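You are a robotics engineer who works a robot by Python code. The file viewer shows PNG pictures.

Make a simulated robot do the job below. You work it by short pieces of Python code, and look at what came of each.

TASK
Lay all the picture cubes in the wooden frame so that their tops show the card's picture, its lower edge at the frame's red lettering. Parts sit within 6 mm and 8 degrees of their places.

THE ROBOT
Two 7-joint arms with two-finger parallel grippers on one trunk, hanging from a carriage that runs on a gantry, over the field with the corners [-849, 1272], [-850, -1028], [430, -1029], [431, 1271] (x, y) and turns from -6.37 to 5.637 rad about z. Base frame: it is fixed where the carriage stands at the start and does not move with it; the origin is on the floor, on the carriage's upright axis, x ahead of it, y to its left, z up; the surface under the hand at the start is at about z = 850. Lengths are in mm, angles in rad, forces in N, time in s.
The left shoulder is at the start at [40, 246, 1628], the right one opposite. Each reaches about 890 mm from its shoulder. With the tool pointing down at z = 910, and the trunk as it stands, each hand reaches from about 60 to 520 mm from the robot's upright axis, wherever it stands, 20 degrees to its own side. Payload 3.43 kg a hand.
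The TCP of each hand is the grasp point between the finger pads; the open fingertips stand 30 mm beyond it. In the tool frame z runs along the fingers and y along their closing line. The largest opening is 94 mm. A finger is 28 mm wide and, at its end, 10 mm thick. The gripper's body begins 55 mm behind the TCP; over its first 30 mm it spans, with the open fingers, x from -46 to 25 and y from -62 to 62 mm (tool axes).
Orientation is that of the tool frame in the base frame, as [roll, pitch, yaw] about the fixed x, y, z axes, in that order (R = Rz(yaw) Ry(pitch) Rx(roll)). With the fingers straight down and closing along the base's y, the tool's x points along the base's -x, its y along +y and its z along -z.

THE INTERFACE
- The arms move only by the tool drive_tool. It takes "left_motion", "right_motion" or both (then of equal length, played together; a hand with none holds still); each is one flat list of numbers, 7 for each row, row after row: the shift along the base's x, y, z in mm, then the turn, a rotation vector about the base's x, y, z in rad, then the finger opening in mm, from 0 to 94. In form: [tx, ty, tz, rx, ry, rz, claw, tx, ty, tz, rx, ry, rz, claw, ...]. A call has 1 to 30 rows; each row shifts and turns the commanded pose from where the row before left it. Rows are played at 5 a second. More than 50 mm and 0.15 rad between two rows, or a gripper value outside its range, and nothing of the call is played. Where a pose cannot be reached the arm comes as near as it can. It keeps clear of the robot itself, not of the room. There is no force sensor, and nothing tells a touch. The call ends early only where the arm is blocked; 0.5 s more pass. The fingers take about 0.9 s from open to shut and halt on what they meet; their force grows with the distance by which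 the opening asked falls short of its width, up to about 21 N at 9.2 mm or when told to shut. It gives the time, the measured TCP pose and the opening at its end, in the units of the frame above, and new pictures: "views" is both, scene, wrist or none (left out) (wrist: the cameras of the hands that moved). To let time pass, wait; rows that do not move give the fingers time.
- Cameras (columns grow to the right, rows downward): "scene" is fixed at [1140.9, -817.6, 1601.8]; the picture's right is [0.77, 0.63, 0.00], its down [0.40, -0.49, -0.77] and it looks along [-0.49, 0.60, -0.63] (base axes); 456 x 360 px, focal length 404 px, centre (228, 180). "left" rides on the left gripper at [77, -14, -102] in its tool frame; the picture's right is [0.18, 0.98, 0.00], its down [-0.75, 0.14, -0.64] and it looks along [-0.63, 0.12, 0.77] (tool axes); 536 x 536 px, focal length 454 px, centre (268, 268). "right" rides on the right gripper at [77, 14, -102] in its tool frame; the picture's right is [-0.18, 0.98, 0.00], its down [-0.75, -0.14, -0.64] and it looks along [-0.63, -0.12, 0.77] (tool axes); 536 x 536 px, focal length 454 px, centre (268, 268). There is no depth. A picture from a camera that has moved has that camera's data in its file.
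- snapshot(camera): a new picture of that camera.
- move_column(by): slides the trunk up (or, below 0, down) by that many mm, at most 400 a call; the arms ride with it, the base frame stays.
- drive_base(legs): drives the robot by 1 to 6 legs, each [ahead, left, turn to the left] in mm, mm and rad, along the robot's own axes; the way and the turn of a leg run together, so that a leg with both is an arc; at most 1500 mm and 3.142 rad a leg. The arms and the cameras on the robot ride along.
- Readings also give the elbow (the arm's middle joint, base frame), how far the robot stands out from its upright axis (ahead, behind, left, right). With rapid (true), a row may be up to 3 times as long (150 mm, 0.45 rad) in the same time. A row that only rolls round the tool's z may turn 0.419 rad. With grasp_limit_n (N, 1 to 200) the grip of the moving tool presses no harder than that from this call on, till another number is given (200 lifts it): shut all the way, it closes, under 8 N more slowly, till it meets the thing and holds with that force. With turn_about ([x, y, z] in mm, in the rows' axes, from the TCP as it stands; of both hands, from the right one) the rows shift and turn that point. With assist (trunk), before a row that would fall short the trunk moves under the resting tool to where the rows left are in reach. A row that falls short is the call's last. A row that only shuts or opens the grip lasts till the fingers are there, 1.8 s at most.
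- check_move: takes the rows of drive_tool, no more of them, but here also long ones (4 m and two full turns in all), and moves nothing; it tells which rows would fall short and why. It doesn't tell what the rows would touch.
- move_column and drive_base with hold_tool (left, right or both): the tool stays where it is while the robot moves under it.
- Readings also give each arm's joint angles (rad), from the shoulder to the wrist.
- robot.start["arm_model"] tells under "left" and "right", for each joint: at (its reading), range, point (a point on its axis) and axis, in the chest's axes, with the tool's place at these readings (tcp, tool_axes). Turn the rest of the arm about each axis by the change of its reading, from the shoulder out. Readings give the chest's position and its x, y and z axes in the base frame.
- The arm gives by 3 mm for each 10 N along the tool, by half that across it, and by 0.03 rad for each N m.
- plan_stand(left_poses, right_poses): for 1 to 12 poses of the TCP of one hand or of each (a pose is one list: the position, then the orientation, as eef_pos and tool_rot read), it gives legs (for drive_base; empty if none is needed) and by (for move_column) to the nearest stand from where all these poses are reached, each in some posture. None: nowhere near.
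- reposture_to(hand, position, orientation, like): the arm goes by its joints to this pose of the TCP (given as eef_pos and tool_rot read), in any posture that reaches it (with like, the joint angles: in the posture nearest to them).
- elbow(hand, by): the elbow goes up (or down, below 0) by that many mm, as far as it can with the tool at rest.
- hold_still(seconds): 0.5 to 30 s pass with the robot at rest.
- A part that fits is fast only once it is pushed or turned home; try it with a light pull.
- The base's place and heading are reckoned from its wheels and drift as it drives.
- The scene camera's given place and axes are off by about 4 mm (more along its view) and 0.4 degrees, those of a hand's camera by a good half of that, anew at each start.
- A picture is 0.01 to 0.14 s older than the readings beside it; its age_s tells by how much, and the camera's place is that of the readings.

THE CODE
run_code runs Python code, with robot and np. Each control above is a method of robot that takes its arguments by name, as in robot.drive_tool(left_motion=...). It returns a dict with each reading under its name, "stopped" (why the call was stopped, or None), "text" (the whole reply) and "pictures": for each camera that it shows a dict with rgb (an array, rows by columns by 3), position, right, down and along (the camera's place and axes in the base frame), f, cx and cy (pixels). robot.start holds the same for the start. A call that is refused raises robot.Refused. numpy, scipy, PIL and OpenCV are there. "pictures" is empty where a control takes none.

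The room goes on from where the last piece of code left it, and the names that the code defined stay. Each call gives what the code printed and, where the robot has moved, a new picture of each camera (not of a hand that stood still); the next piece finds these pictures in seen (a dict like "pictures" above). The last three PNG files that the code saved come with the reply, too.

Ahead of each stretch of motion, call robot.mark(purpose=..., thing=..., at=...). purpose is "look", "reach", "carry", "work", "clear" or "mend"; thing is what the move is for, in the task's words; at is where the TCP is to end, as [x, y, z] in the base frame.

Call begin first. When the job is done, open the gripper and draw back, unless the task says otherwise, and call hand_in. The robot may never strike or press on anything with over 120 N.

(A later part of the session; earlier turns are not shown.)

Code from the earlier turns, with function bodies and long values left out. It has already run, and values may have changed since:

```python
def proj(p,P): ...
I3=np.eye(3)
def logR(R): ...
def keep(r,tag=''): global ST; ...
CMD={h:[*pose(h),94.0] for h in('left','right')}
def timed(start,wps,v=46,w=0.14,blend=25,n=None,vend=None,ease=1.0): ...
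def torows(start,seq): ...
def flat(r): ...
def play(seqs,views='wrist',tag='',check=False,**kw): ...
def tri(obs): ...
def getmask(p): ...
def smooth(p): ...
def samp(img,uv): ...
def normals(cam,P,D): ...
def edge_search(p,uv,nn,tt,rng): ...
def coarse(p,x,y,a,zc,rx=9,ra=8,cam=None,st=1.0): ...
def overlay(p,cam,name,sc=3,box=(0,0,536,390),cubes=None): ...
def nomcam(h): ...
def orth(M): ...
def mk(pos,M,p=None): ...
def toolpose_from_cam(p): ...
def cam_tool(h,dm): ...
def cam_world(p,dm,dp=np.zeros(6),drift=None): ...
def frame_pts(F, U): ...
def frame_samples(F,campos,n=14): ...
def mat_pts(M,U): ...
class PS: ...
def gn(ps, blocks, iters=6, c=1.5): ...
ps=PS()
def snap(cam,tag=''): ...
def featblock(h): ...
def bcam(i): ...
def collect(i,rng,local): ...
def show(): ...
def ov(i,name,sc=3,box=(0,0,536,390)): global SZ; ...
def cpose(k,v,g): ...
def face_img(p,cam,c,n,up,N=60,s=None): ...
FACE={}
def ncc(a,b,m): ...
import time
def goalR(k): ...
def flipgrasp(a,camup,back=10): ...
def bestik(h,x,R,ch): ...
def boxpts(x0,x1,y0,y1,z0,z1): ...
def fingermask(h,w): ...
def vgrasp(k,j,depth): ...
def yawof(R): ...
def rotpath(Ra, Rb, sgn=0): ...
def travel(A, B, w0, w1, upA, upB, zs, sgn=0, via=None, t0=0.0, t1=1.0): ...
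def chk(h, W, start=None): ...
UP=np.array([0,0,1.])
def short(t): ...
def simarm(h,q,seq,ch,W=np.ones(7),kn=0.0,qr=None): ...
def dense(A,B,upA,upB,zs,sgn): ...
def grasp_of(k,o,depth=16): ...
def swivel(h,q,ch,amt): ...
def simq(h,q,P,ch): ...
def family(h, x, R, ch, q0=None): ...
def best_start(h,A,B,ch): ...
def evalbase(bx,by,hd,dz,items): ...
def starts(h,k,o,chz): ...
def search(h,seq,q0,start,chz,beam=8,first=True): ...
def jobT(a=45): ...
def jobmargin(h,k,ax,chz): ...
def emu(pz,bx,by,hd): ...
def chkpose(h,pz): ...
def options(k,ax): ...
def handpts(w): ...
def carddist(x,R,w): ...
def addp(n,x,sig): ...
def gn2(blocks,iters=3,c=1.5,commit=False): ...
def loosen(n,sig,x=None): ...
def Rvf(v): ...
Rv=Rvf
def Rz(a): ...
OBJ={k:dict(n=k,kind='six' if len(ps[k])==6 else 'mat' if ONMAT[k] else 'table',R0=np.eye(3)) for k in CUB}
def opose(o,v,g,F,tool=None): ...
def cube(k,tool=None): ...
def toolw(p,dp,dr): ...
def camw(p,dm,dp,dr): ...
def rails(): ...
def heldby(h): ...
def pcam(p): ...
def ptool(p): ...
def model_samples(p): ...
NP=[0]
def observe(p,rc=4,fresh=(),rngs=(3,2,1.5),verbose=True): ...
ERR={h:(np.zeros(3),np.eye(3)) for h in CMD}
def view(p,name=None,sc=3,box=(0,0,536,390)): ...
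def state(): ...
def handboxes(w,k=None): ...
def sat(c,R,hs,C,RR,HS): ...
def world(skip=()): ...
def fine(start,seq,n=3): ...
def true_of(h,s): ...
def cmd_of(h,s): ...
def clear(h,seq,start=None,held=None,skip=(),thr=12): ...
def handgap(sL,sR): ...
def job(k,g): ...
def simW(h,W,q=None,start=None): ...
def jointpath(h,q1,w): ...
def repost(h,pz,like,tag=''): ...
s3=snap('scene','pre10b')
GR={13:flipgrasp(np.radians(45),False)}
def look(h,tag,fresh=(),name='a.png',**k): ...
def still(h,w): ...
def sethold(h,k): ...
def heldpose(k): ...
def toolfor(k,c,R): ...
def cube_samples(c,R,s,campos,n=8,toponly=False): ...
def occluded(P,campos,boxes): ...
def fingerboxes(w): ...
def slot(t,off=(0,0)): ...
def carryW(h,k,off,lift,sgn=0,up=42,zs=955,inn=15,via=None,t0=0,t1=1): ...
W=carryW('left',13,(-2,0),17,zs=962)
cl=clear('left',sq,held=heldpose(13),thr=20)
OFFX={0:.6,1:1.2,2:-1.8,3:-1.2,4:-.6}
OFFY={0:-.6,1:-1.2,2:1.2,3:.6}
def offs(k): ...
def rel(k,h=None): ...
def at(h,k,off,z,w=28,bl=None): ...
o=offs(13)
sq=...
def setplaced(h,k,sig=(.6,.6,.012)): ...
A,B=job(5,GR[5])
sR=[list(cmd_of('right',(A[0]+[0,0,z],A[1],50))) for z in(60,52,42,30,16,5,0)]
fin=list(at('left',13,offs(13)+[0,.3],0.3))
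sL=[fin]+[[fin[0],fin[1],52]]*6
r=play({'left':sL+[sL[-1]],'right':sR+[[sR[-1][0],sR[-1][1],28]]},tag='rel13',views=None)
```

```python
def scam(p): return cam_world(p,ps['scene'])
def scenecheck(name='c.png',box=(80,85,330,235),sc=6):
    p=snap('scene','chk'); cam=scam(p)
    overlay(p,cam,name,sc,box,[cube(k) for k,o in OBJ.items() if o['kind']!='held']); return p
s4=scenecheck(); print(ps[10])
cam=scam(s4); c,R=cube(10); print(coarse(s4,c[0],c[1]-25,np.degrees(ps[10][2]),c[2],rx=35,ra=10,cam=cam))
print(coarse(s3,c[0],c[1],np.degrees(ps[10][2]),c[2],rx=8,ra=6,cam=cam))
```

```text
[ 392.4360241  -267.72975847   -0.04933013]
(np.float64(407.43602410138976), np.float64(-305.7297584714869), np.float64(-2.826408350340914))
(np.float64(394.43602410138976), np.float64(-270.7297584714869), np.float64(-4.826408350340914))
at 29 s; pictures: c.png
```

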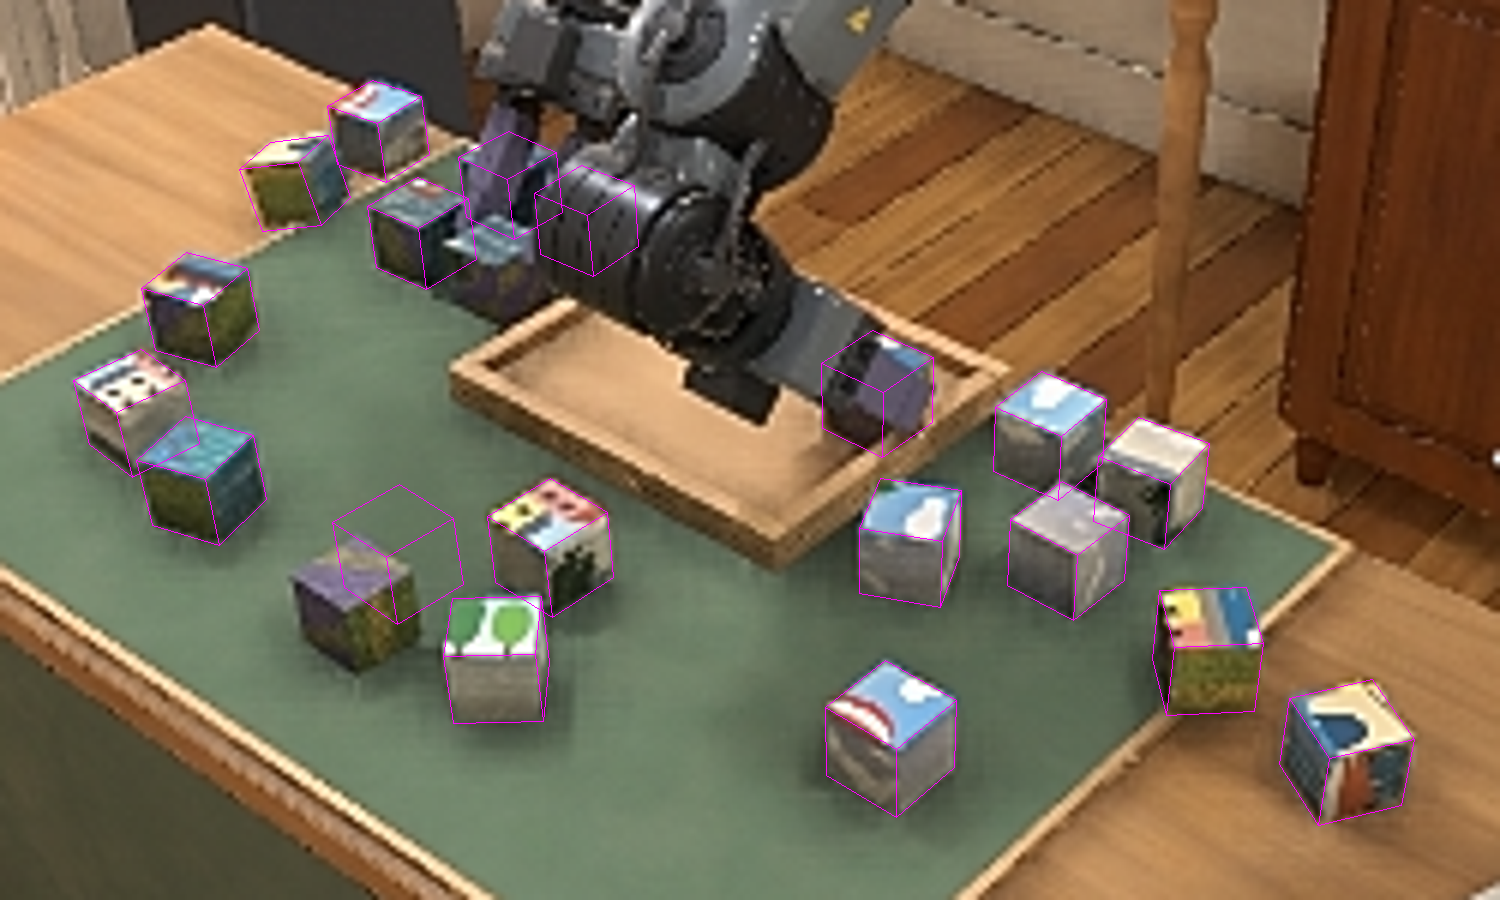

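```python
import copy
def score(p,cam,P,D,kw=1.0):
    uv,nn,tt=normals(cam,P,D); uv=np.clip(uv,-50,600); m=samp(getmask(p),uv)>0; img=smooth(p)
    g=np.linalg.norm(samp(img,uv+nn*kw)-samp(img,uv-nn*kw),axis=1)
    return np.sqrt(g)*m
UNDO=[]
def undo():
    ps.__dict__.update(UNDO.pop())
def observe(p,rc=3,fresh=(),rngs=(4,2.5,1.5),verbose=True,ignore=()):
    UNDO.append({k:copy.copy(v) for k,v in ps.__dict__.items()}); del UNDO[:-4]
    h=p['cam']; NP[0]+=1; p['pn']=('q',NP[0]); addp(p['pn'],np.zeros(6),[0.9]*3+[.002]*3); hk=heldby(h)
    def grid(P,D,axes,r,pen=0.002):
        cam=pcam(p); best=np.zeros(3); axes=np.array(axes)
        for rr_,st,kw in((r,1.0,2.5),(1.0,0.33,1.2)):
            t=np.arange(-rr_,rr_+.02,st); G=best+np.stack(np.meshgrid(*[t]*len(axes)),-1).reshape(-1,len(axes))@axes
            s=score(p,cam,(P[None]+G[:,None]).reshape(-1,3),np.tile(D,(len(G),1)),kw).reshape(len(G),-1).mean(1)*(1-pen*(G**2).sum(1)); best=G[s.argmax()]
        return best
    ms=model_samples(p); st=[v for k,v in ms.items() if k!=hk and k not in fresh and k not in ignore]
    if st and rc: ps.x[ps.i[p['pn']]][:3]-=grid(np.vstack([v[1] for v in st]),np.vstack([v[2] for v in st]),I3,rc)
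    ms=model_samples(p)
    for k in fresh:
        if k not in ms: continue
        if k==hk: R=ptool(p)[1]; ps.x[ps.i[OBJ[k]['n']]][:3]+=R.T@grid(ms[k][1],ms[k][2],[R[:,0],R[:,2]],4)
        else: ps.x[ps.i[OBJ[k]['n']]][:2]+=grid(ms[k][1],ms[k][2],I3[:2],3)[:2]
    base=[h,p['pn'],'drift2']; sig=0.6
    for n_,rng in enumerate(rngs):
        cam=pcam(p); B=[]; keys=[]; cnt={}
        for k,(U,P,D) in model_samples(p).items():
            if k in ignore: continue
            uv,nn,tt=normals(cam,P,D); q,s=edge_search(p,uv,nn,tt,rng if OBJ.get(k,{}).get('kind')!='frame' else min(rng,2.0)); ok=s>7; cnt[k]=len(ok)
            if ok.sum()<4: continue
            U,q,nn=U[ok],q[ok],nn[ok]; keys.append(k)
            if k=='F': B.append((base+['F','g'],lambda dm,dp,dr,F,g,U=U,q=q,nn=nn:((proj(camw(p,dm,dp,dr),frame_pts(np.r_[F,g[1]],U))-q)*nn).sum(1)/sig,True))
            elif k=='M': B.append((base+['M'],lambda dm,dp,dr,M,U=U,q=q,nn=nn:((proj(camw(p,dm,dp,dr),mat_pts(M,U))-q)*nn).sum(1)/sig,True))
            else:
                def f(dm,dp,dr,v,g,F,U=U,q=q,nn=nn,o=dict(OBJ[k])):
                    c,R=opose(o,v,g,F,toolw(p,dp,dr) if o['kind']=='held' else None); return ((proj(camw(p,dm,dp,dr),c+U@R.T*g[0])-q)*nn).sum(1)/sig
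                B.append((base+[OBJ[k]['n'],'g','F'],f,True))
        rr=gn2(B,3,c=[3,2,1.5,1.5,1.5][n_],commit=n_==len(rngs)-1)
    x,R=ptool(p); p['true']=(x,R)
    if p['st'] is ST: ERR[h]=(x-CMD[h][0],R@CMD[h][1].T)
    good={k:int((abs(r)*sig<1).sum()) for k,r in zip(keys,rr)}; p['bad']=[k for k in cnt if cnt[k]>=12 and good.get(k,0)<0.5*cnt[k]]
    if verbose:
        print(h,'fits',' '.join(f"{k}:{good.get(k,0)}/{n}" for k,n in cnt.items()),'BAD' if p['bad'] else '',p['bad'] or '')
        print('  corr',ps[p['pn']][:3].round(1),'true-cmd',ERR[h][0].round(2),logR(ERR[h][1]).round(4),*(['held',hk,ps[OBJ[hk]['n']].round(3)] if hk else []))
def renew(k,x,sig):
    o=OBJ[k]; n=('r',k,len(ps.x)); addp(n,x,sig); o['n']=n
renew(10,[405.5,-303,-0.045],[3,3,.06])
for k in(3,4,6,8,9): renew(k,ps[OBJ[k]['n']].copy(),[1,1,.02])
loosen('F',[.2,.2,.001,.15,.15,.1,.2,.2]); loosen('right',[.2,.2,.2,.0005,.0005,.0005])
p=look('right','grip5b',fresh=(5,10)); state(); print([(k,ps[OBJ[k]['n']].round(2)) for k in(3,4,6,10)])
```

```text
right fits 3:28/32 4:22/27 5:21/22 6:31/38 8:18/18 9:23/27 10:29/30 F:56/60  
  corr [-0.6  0.6  1. ] true-cmd [0.35 0.52 0.96] [ 0.0018  0.0013 -0.0025] held 5 [ 0.114  0.045 40.058 -0.002 -0.008  0.005]
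right [-1.4988, -2.2185, 2.885, -0.0003, 0.001, 0.005]
left [-2.9979, -0.4571, 5.1484, -0.0029, 0.0018, 0.0049]
drift2 [-0.341, 0.4119, -0.0005]
g [39.794, 858.435, 850.097]
F [410.151, -53.63, -0.001, 206.437, 165.317, 11.432, 879.799, 868.659]
[(3, array([183.48, -62.65,   0.05])), (4, array([183.39,   7.36,   0.02])), (6, array([245.27,   7.1 ,   0.06])), (10, array([ 406.59, -305.82,   -0.04]))]
at 29 s; pictures: a.png
```

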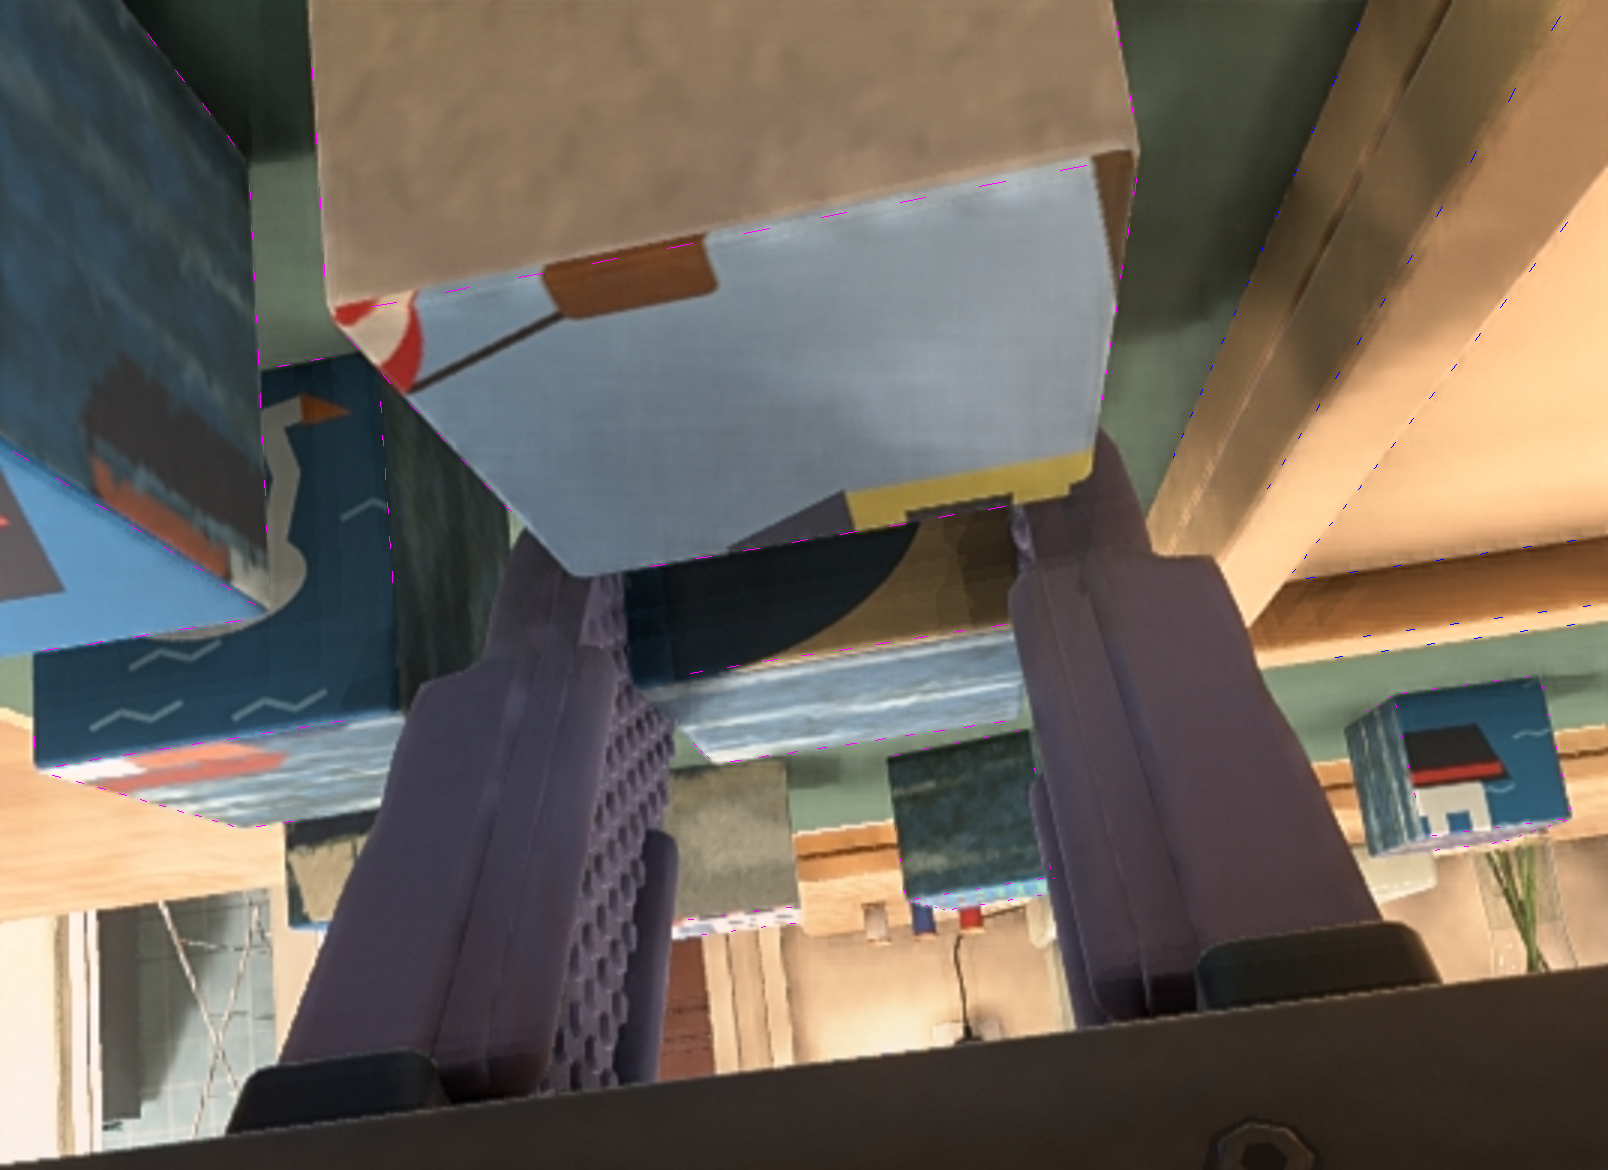

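```python
def seqchk(h,seq):
    N=len(seq); idx=np.unique(np.ceil(np.linspace(0,N-1,min(N,30))).astype(int))
    return short(robot.check_move(**{h+'_motion':flat(torows(CMD[h],[seq[i] for i in idx]))})['text'])
def reachW(h,k,g,hz=45,up=42,sgn=0,w=52,zs=975,via=None,t0=0,t1=1,inn=12):
    A,B=job(k,g); pre=cmd_of(h,(A[0]+[0,0,hz],A[1]))
    return travel(CMD[h],pre,CMD[h][2],w,up*UP,inn*UP,zs,sgn,via,t0,t1)
def ahead(h,k,g,sgn=0,lift=17):
    # from the pose above the cube: down, up, over and into the frame (for checks only)
    A,B=job(k,g); t=g[0]
    W=[(A[0],A[1],52,0.1)]+travel(A,(B[0]+[0,0,lift],B[1]),30,30,45*UP,15*UP,max(A[0][2],B[0][2])+75,sgn)
    W[-1]=(*W[-1],0.1); return W+[(B[0],B[1],30)]
for a in(45,50):
    g=flipgrasp(np.radians(a),False); W=reachW('left',17,g,zs=990)
    print(a,simW('left',W),simW('left',W+ahead('left',17,g)),seqchk('left',timed(CMD['left'],W+ahead('left',17,g))))
GR[17]=flipgrasp(np.radians(48),False)
sL=timed(CMD['left'],reachW('left',17,GR[17],zs=990)); print(len(sL),clear('left',sL,thr=15))
WR=carryW('right',5,offs(5),17,zs=960); sR=timed(CMD['right'],WR,vend=14); print(len(sR),simW('right',WR),clear('right',sR,held=heldpose(5),thr=15))
print(handgap(sL,sR)); play({'left':sL,'right':sR},check=True)
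```

```text
45 (array([-0.89,  0.13, -0.18,  1.53,  0.2 ,  0.14,  0.16]), array([0.2 , 0.25, 2.2 , 0.64, 1.08, 0.22, 2.85]), 186) (array([ 0.12, -0.19, -0.13,  0.74,  0.23, -1.66,  0.04]), array([0.2 , 0.21, 2.2 , 0.64, 1.09, 0.22, 2.83]), 179) every row is in reach
50 (array([-0.87,  0.14, -0.2 ,  1.45,  0.25,  0.28,  0.18]), array([0.21, 0.25, 2.2 , 0.65, 1.08, 0.22, 2.82]), 186) (array([ 0.03, -0.17, -0.17,  0.9 ,  0.27, -1.64,  0.02]), array([0.21, 0.23, 2.2 , 0.65, 1.08, 0.22, 2.8 ]), 182) every row is in reach
14 {('tip', 13): (5.7, 0.3), ('finger', 13): (8.7, 0.3), ('tip', 'rail1'): (14.1, 0.3)}
18 (array([-0.38,  0.2 , -0.27,  1.22, -0.97, -0.27,  2.39]), array([0.43, 0.61, 1.79, 0.73, 0.49, 1.58, 0.6 ]), 306) {('tip', 3): (10.2, 0.7), ('finger', 3): (7.6, 0.3), ('finger', 6): (12.8, 0.3), ('cube', 'mat'): (7.4, 0.3)}
(143, 'body', 'body', 0.5)
18 rows: every row is in reach
at 29 s; pictures: scene
```

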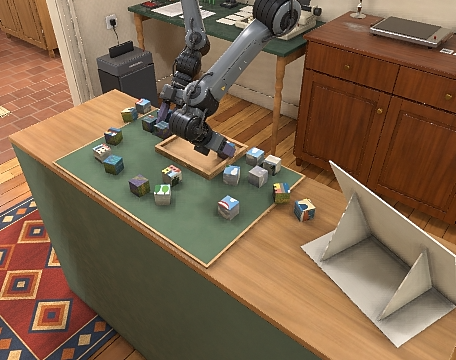

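```python
def both(sL,sR):
    return {'left':sL,'right':sR}
robot.mark(purpose='carry',thing="picture cube with the big arch",at=[float(v) for v in sR[-1][0]])
r=play(both(sL,sR),tag='hov5',views=None); time.sleep(.5)
HL=[.3,.1,.3,.003,.01,.003]
loosen(OBJ[5]['n'],HL); p=look('right','hov5',fresh=(5,)); print(rel(5,'right')); p=look('left','pre17',name='b.png'); state()
```

```text
!! ["left joints allow a turn about the tool's z of: [3.84, -1.745]", "right joints allow a turn about the tool's z of: [1.047, -6.283]"]
 t=34.2 left n=18 pos [637.1 -33.8 948.7] err [0.8 0.6 1.8] [-0.004  0.    -0.003] w 51.9 q [-0.88  0.14 -0.2   1.49  0.24  0.22  0.18]
 t=34.2 right n=18 pos [337.  -31.5 928.1] err [ 0.3  0.9 -2. ] [-0.004  0.003  0.002] w 39.0 q [-0.38  0.2  -0.26  1.21 -0.97 -0.27  2.37]
right fits 5:40/42 F:48/50  
  corr [-0.  -0.2 -0.2] true-cmd [ 1.11  0.69 -1.28] [-0.0068  0.0019  0.0024] held 5 [-0.256 -0.127 40.497 -0.01   0.008 -0.001]
cube 5 (2, 3) off [-0.36  1.39 14.01] turn(deg) [-1.08 -0.85  0.19]
left fits 10:8/9 11:6/8 12:33/36 14:16/25 15:63/78 17:49/49 18:14/14 19:35/43 F:12/13 M:19/19  
  corr [-0.7 -0.5 -0.2] true-cmd [0.25 0.31 2.13] [-0.0023 -0.0004 -0.0021]
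right [-1.4158, -2.2121, 2.8154, -0.0003, 0.001, 0.005]
left [-2.9256, -0.4778, 5.0919, -0.003, 0.0018, 0.005]
drift2 [-0.4101, 0.3, -0.0005]
g [39.779, 858.482, 850.082]
F [410.146, -53.586, -0.001, 206.484, 165.3, 11.456, 879.774, 868.795]
at 34 s; pictures: scene, right, left, a.png, b.png
```

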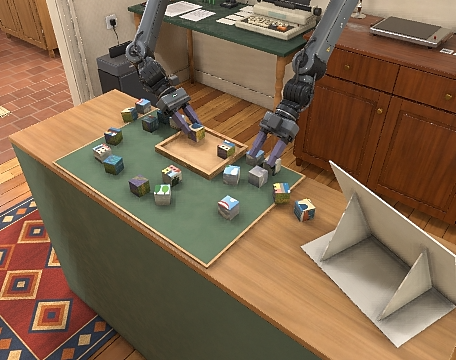

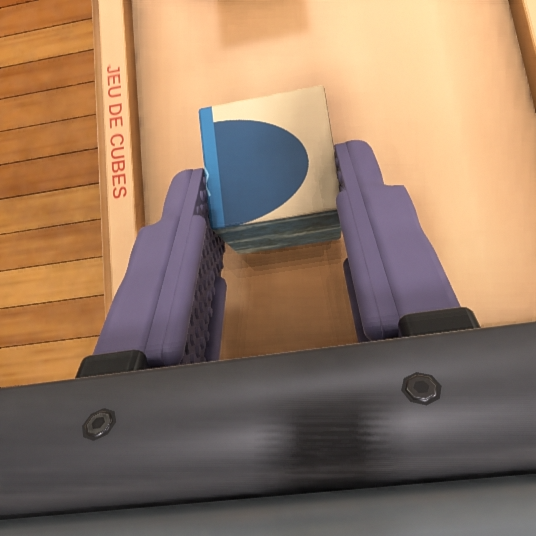

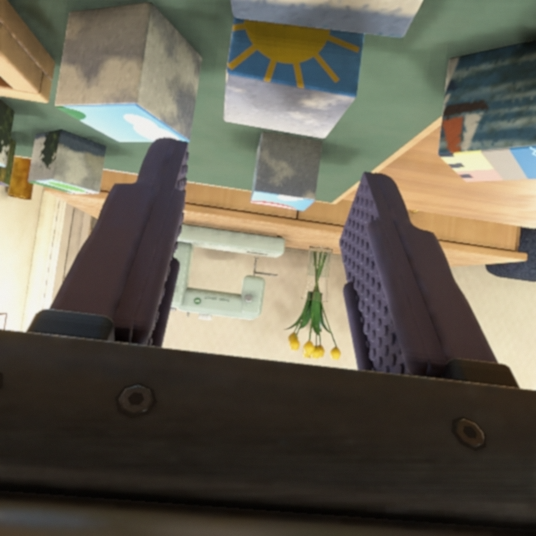

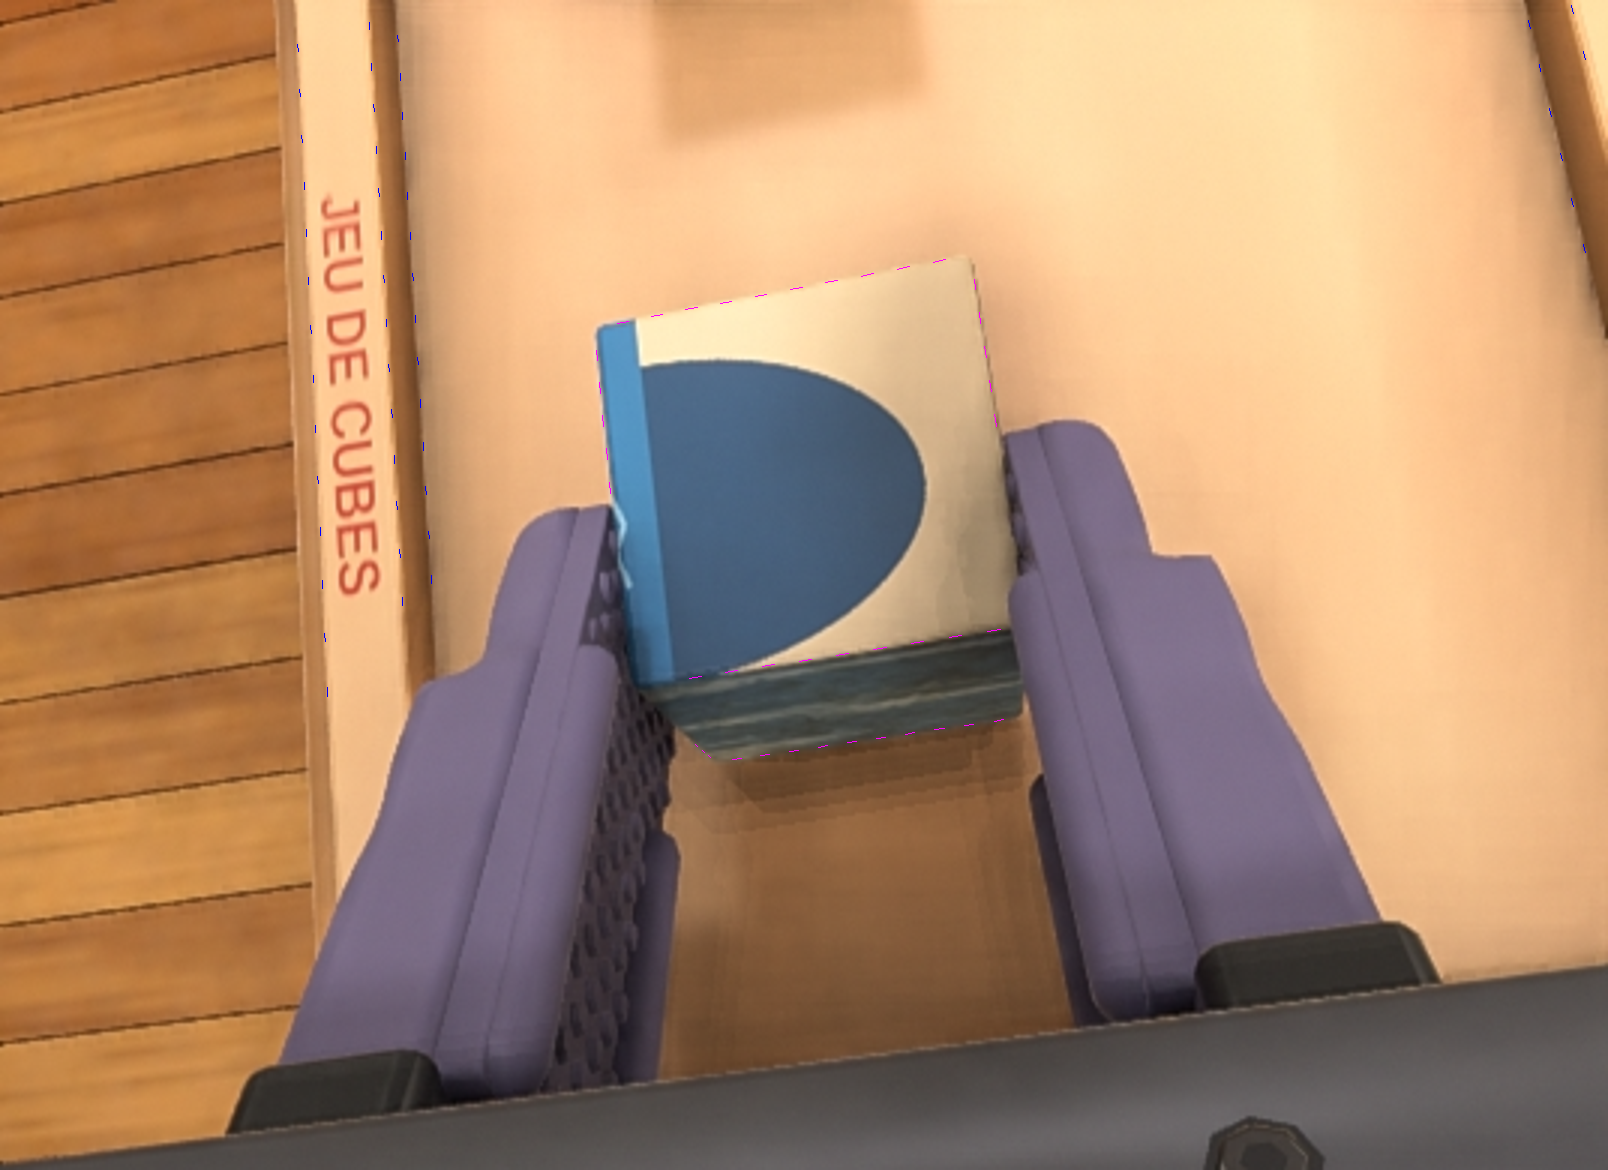

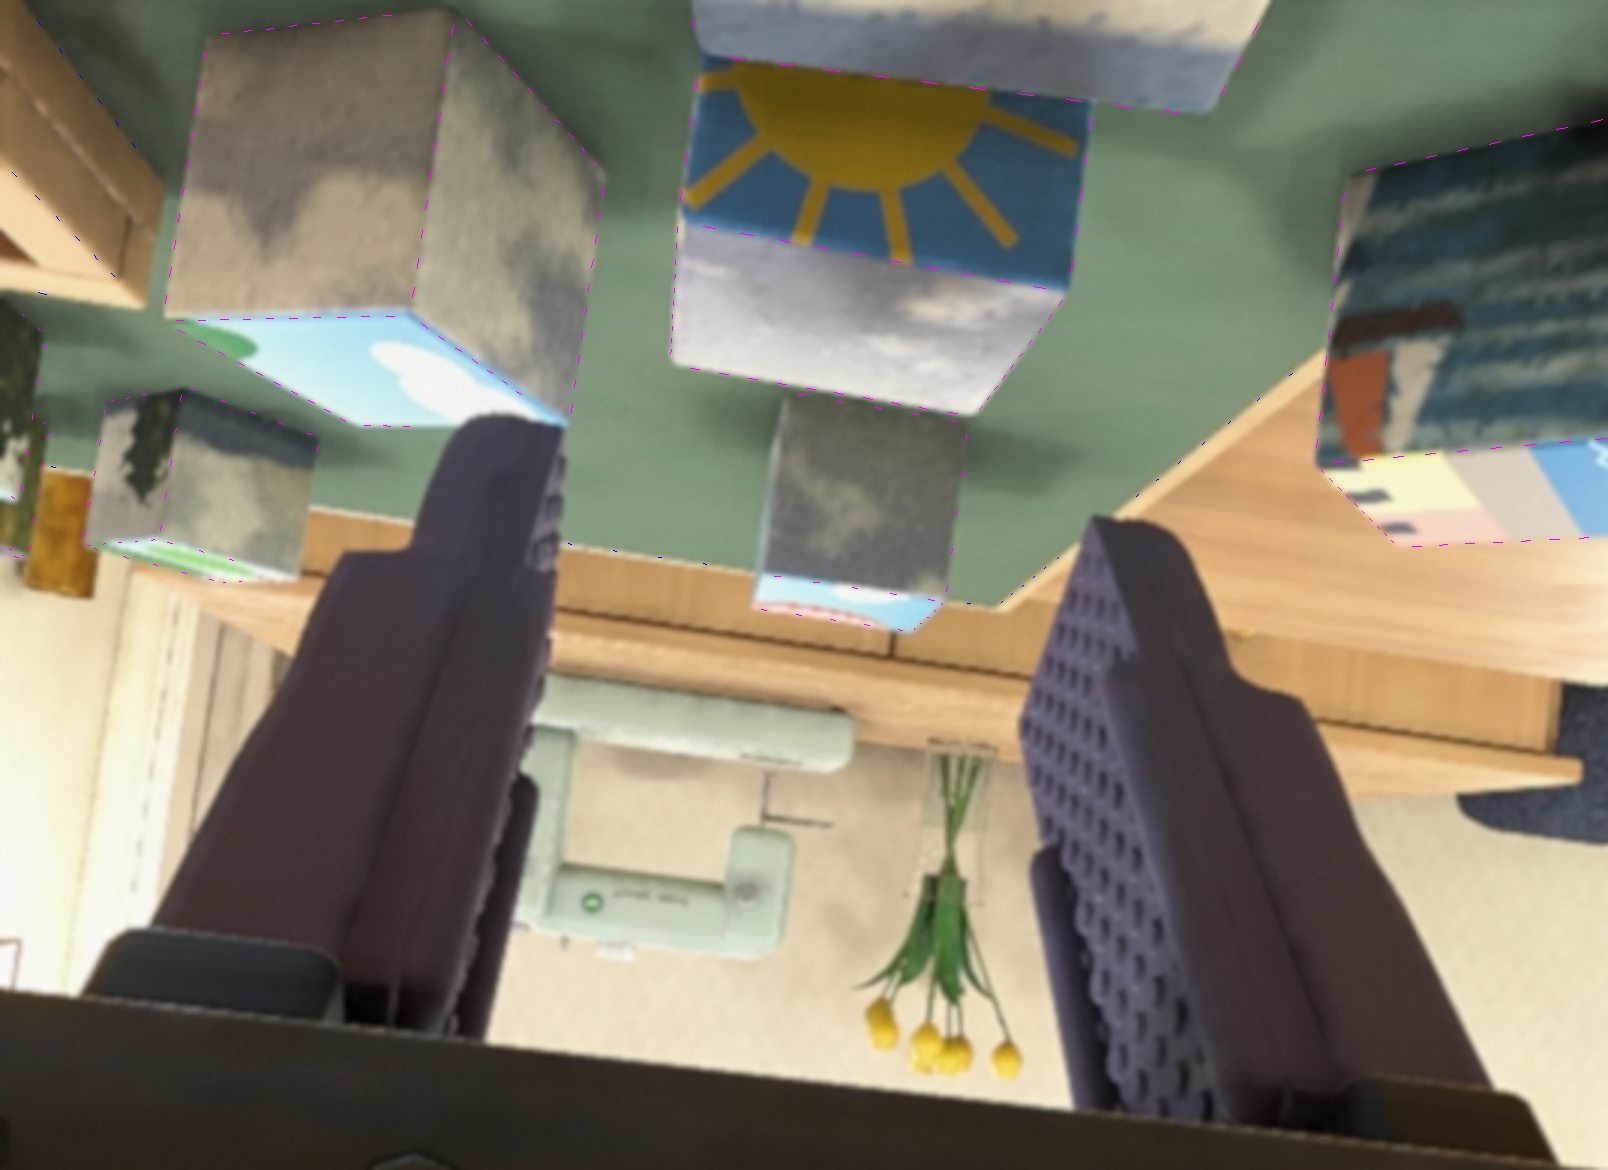

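```python
def downseq(h,k,g,w=52,n=None):
    A,B=job(k,g); G=cmd_of(h,(A[0],A[1],w)); x0=CMD[h][0]; dz=x0[2]-G[0][2]; f=[.22,.5,.75,.92,1] if not n or n==5 else list(np.sin(np.linspace(0,1,n+1)[1:]*np.pi/2)**1.5)
    out=[]
    for t in f:
        u=min(1,t*2.2); x=x0+(G[0]-x0)*[u,u,t]; out.append([x,Rv(logR(G[1]@CMD[h][1].T)*u)@CMD[h][1],w])
    return out
def grip(s,w): return [s[-1][0],s[-1][1],w]
o=offs(5); sR=[list(at('right',5,o,z)) for z in(11,7,4,1.5,0.2)]; sL=downseq('left',17,GR[17])
print(clear('right',sR,held=heldpose(5),thr=6),clear('left',sL,thr=12))
robot.mark(purpose='carry',thing="picture cube with the big arch",at=[float(v) for v in sR[-1][0]])
r=play(both(sL+[grip(sL,28)],sR+[grip(sR,52)]),tag='rel5',views=None); time.sleep(.5)
setplaced('right',5,(1,1,.015)); sethold('left',17)
p=look('right','rel5',fresh=(5,)); print(rel(5)); p=look('left','grip17',fresh=(17,),name=None)
```

```text
{('cube', 'floor'): (0.3, 5.0)} {('tip', 17): (5.9, 1.7), ('finger', 16): (0.4, 5.0), ('finger', 18): (5.6, 5.0), ('tip', 18): (8.6, 3.7), ('finger', 17): (6.1, 4.3), ('tip', 16): (10.0, 5.0)}
  !! ["left joints allow a turn about the tool's z of: [4.538, -1.745]", "right joints allow a turn about the tool's z of: [1.047, -6.283]"]
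 t=36.1 left n=6 pos [638.7 -33.6 905.3] err [1.3 0.5 2.3] [ 0.002 -0.001 -0.002] w 39.0 q [-0.76  0.11 -0.19  1.27  0.23  0.32  0.19]
 t=36.1 right n=6 pos [336.8 -33.1 918. ] err [ 0.6 -0.1  1.4] [-0.003  0.003 -0.002] w 52.1 q [-0.35  0.19 -0.27  1.15 -0.95 -0.27  2.37]
right fits 5:64/70 F:40/40  
  corr [ 0.7 -0.2  0.2] true-cmd [0.52 0.19 0.59] [-0.0031  0.0052 -0.0011]
cube 5 (2, 3) off [-2.12  0.89 -0.11] turn(deg) [0.   0.   0.08]
left fits 12:6/9 14:5/6 15:19/26 16:23/24 17:22/24 18:26/29 19:24/25  
  corr [ 0.5 -0.  -2.1] true-cmd [1.09 0.41 2.23] [-0.0017  0.0005 -0.0021] held 17 [-0.314 -0.318 40.166  0.003 -0.008 -0.006]
at 36 s; pictures: scene, right, left, a.png
```

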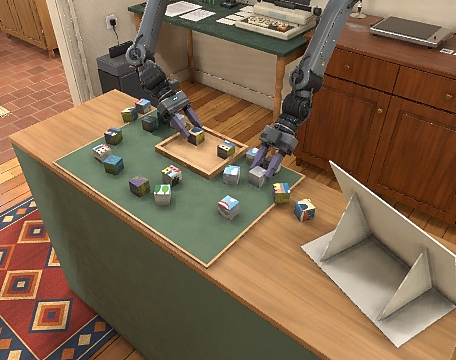

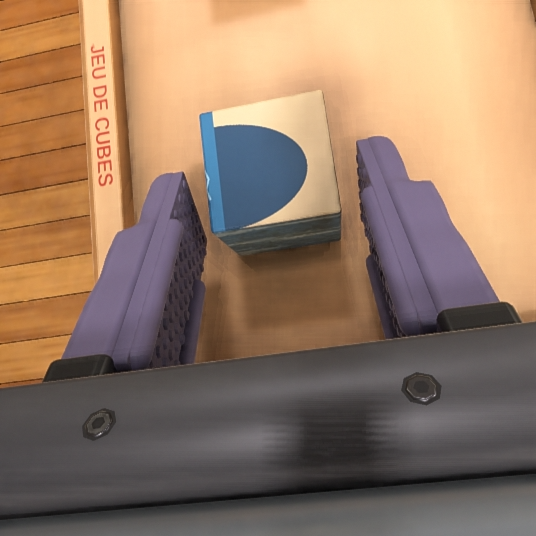

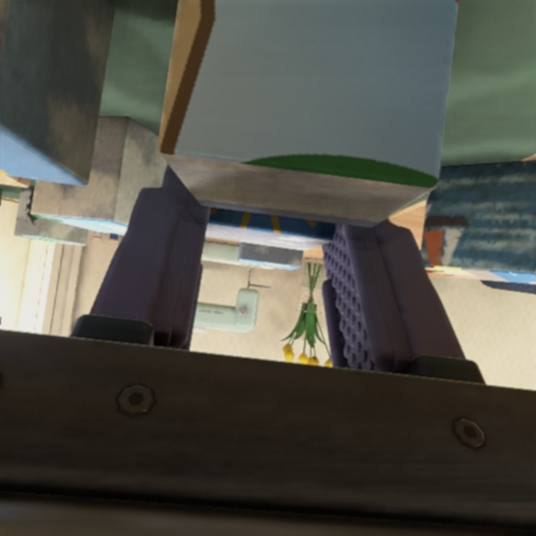

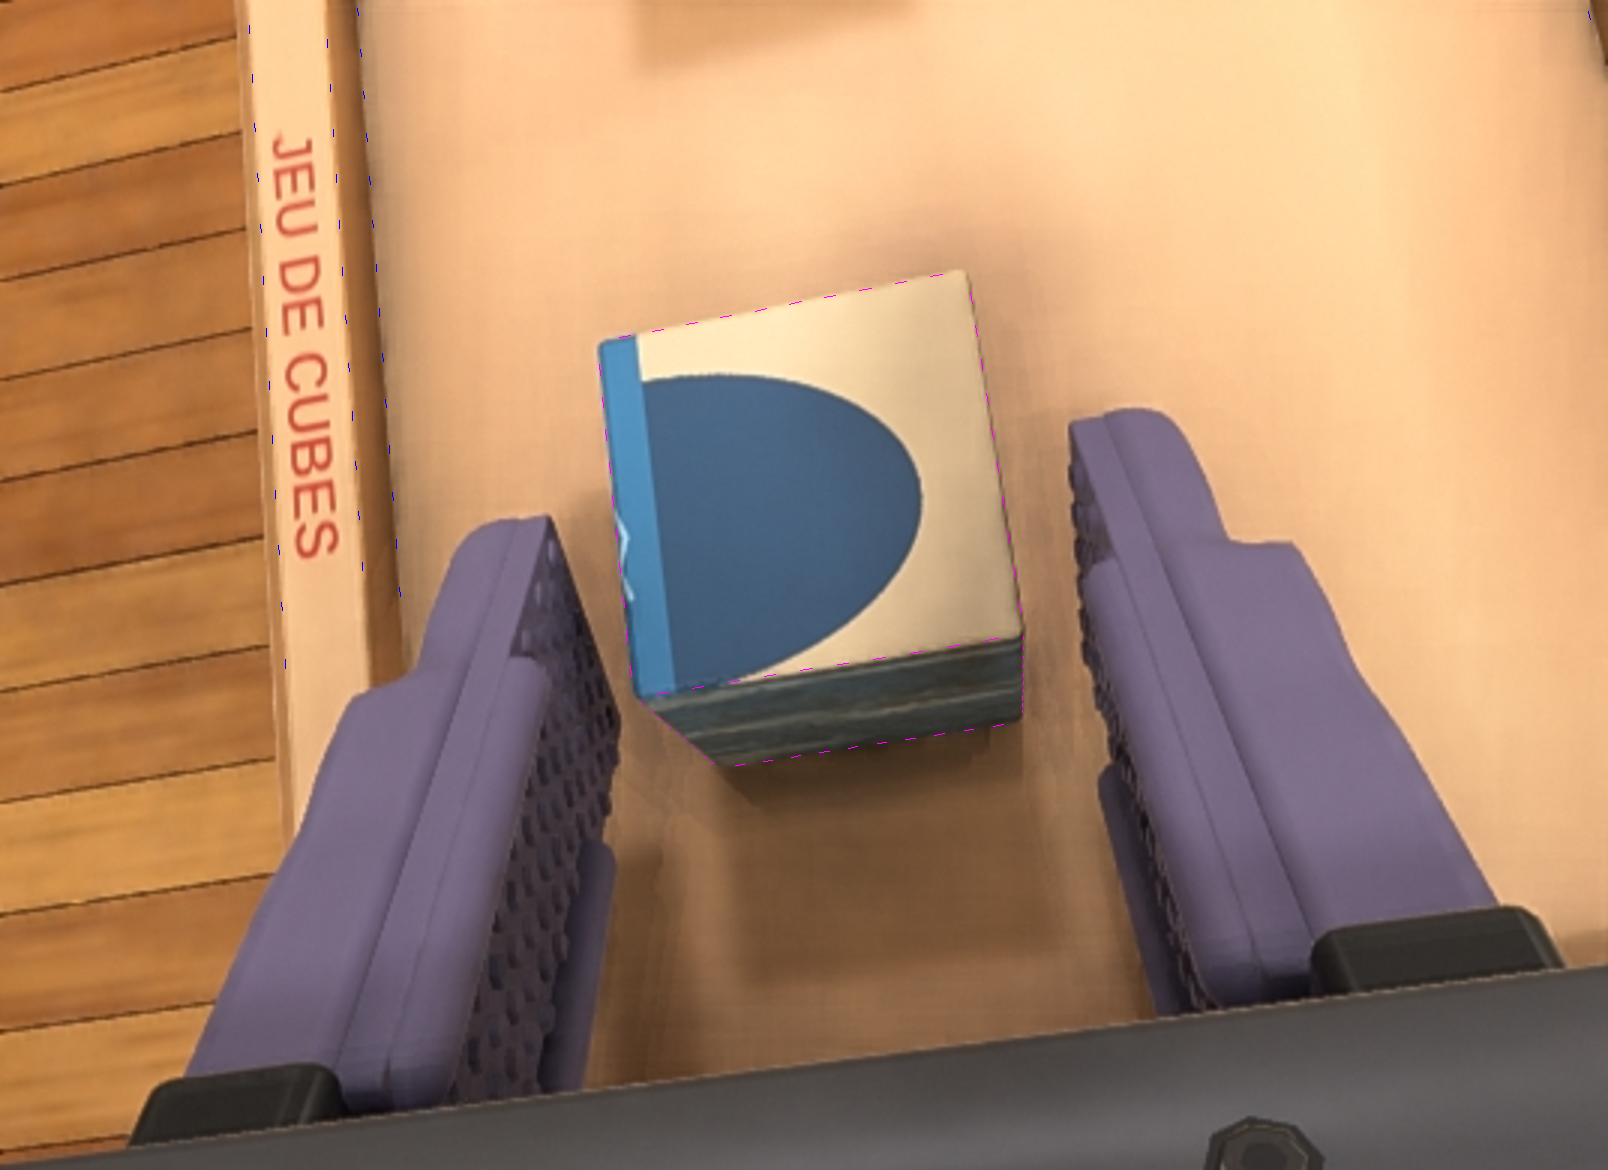

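```python
for a in(40,45):
    g=flipgrasp(np.radians(a),False); W=reachW('right',3,g,zs=990)
    for sg in(1,-1):
        Wa=W+ahead('right',3,g,sg); print(a,sg,simW('right',W),simW('right',Wa),seqchk('right',timed(CMD['right'],Wa)))
    A,B=job(3,g); print(clear('right',[cmd_of('right',(A[0],A[1],49))],start=cmd_of('right',(A[0]+[0,0,45],A[1],49)),thr=12),clear('right',[cmd_of('right',(B[0],B[1],50))],start=cmd_of('right',(B[0]+[0,0,45],B[1],50)),thr=12))
WL=carryW('left',17,offs(17)+[-2,2],17,zs=962); sL=timed(CMD['left'],WL,vend=14); print(len(sL),simW('left',WL),clear('left',sL,held=heldpose(17),thr=15),seqchk('left',sL))
```

```text
40 1 (array([-0.72,  0.44, -0.64,  1.59,  0.51, -0.13,  0.37]), array([0.38, 0.6 , 1.92, 0.71, 0.48, 1.58, 0.56]), 304) (array([-0.4 , -0.08, -1.37,  0.61,  1.2 , -0.01, -2.32]), array([0.38, 0.32, 1.14, 0.57, 0.22, 1.58, 0.56]), 187) every row is in reach
40 -1 (array([-0.72,  0.44, -0.64,  1.59,  0.51, -0.13,  0.37]), array([0.38, 0.6 , 1.92, 0.71, 0.48, 1.58, 0.56]), 304) (array([-0.78, -0.36, -0.07,  1.01,  0.  ,  0.62,  2.75]), array([0.18, 0.04, 1.92, 0.71, 0.48, 1.39, 0.25]), 121) right hand short: row 28, 29, 30 (row 28: the arm would meet the robot's body; short by 5.0 mm and 0.07 rad; another posture of the arm reaches the last pose)
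{('tip', 3): (4.6, 0.7), ('finger', 3): (4.6, 1.0), ('finger', 4): (7.6, 1.0), ('tip', 6): (9.9, 1.0), ('finger', 6): (5.4, 1.0)} {('tip', 'rail3'): (6.3, 1.0)}
45 1 (array([-0.73,  0.39, -0.61,  1.52,  0.52,  0.01,  0.35]), array([0.35, 0.6 , 1.95, 0.73, 0.48, 1.61, 0.56]), 304) (array([-0.41,  0.02, -1.37,  0.84,  1.14, -0.13, -2.44]), array([0.35, 0.42, 1.16, 0.73, 0.28, 1.61, 0.48]), 221) every row is in reach
45 -1 (array([-0.73,  0.39, -0.61,  1.52,  0.52,  0.01,  0.35]), array([0.35, 0.6 , 1.95, 0.73, 0.48, 1.61, 0.56]), 304) (array([-0.82, -0.4 , -0.04,  1.12, -0.  ,  0.48,  2.71]), array([0.16, 0.  , 1.95, 0.73, 0.48, 1.53, 0.29]), 111) right hand short: row 29, 30 (row 29: the arm would meet the robot's body; short by 17.0 mm and 0.122 rad; another posture of the arm reaches the last pose)
{('tip', 3): (4.6, 0.7), ('finger', 6): (1.9, 1.0), ('finger', 3): (4.6, 1.0), ('finger', 4): (3.4, 1.0), ('tip', 4): (11.0, 1.0), ('tip', 6): (8.9, 1.0)} {('tip', 'rail3'): (7.1, 1.0)}
14 (array([ 0.03, -0.17, -0.19,  0.93,  0.29, -1.71,  0.  ]), array([0.23, 0.23, 2.23, 0.64, 1.1 , 0.24, 2.81]), 182) {('tip', 16): (11.9, 0.3), ('tip', 18): (8.6, 0.3), ('finger', 16): (6.4, 0.3), ('finger', 18): (5.4, 0.3), ('cube', 'mat'): (7.4, 0.3), ('cube', 'rail1'): (6.2, 14.0), ('cube', 'rail2'): (6.2, 14.0)} every row is in reach
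at 36 s; pictures: scene
```

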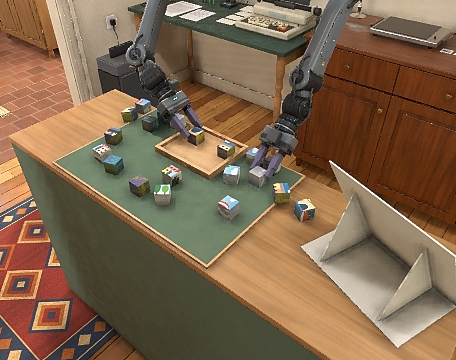

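```python
def safe(seqs,held={},allow=(),mins=3.0):
    ok=True
    for h,s in seqs.items():
        k=heldby(h); cl=clear(h,s,held=heldpose(k) if k else None,thr=12); print(h,len(s),{f'{a}-{b}':v for (a,b),v in cl.items()})
        ok&=all(v[0]>=mins or key in allow for key,v in cl.items())
    hg=handgap(seqs.get('left',[CMD['left']]),seqs.get('right',[CMD['right']])); print('hands',hg)
    r=play(seqs,check=True); ok&=hg[0]>20 and 'every row' in r['text']
    if not ok: print('NOT SAFE')
    return ok
GR[3]=flipgrasp(np.radians(42),False)
sR=timed(CMD['right'],reachW('right',3,GR[3],zs=985,w=49))
if safe(both(sL,sR)):
    robot.mark(purpose='carry',thing="picture cube with the sun",at=[float(v) for v in sL[-1][0]])
    r=play(both(sL,sR),tag='hov17',views=None); time.sleep(.5)
    loosen(OBJ[17]['n'],HL); p=look('left','hov17',fresh=(17,)); print(rel(17,'left')); p=look('right','pre3',name=None); print(rel(5),rel(13))
```

```text
left 14 {'tip-16': (11.9, 0.3), 'tip-18': (8.6, 0.3), 'finger-16': (6.4, 0.3), 'finger-18': (5.4, 0.3), 'cube-mat': (7.4, 0.3), 'cube-rail1': (6.2, 14.0), 'cube-rail2': (6.2, 14.0)}
right 18 {'tip-5': (5.5, 0.3), 'finger-5': (10.2, 0.3)}
hands (179, 'body', 'finger', 9.5)
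18 rows: every row is in reach
  !! ["left joints allow a turn about the tool's z of: [4.538, -0.524]", "right joints allow a turn about the tool's z of: [3.142, -3.84]"]
 t=40.2 left n=18 pos [ 490.3 -139.   936.4] err [0.5 1.9 2.9] [ 0.001  0.003 -0.001] w 39.0 q [ 0.02 -0.17 -0.2   0.95  0.29 -1.72 -0.  ]
 t=40.2 right n=18 pos [180.5 -36.2 952. ] err [-1.2 -0.1 -0.6] [-0.002  0.     0.003] w 49.9 q [-0.72  0.42 -0.64  1.56  0.52 -0.07  0.36]
left fits 5:0/5 13:25/36 15:43/43 16:14/21 17:39/42 F:26/34  
  corr [-0.2  1.3 -0.7] true-cmd [0.64 1.48 2.43] [-0.0024  0.0039 -0.0004] held 17 [ 0.056 -0.238 39.97   0.009 -0.004  0.001]
cube 17 (0, 0) off [-1.94  2.79 17.71] turn(deg) [0.16 0.7  0.03]
right fits 2:32/32 3:43/52 4:8/9 7:34/35 8:32/35 10:15/15 F:10/15 M:15/15  
  corr [-0.5 -0.7  0.8] true-cmd [0.26 0.29 0.53] [-0.0043  0.0007  0.0024]
cube 5 (2, 3) off [-2.12  0.9  -0.12] turn(deg) [0.   0.   0.06] cube 13 (2, 0) off [ 0.92  1.39 -0.12] turn(deg) [0.   0.   0.04]
at 40 s; pictures: scene, right, left, a.png
```

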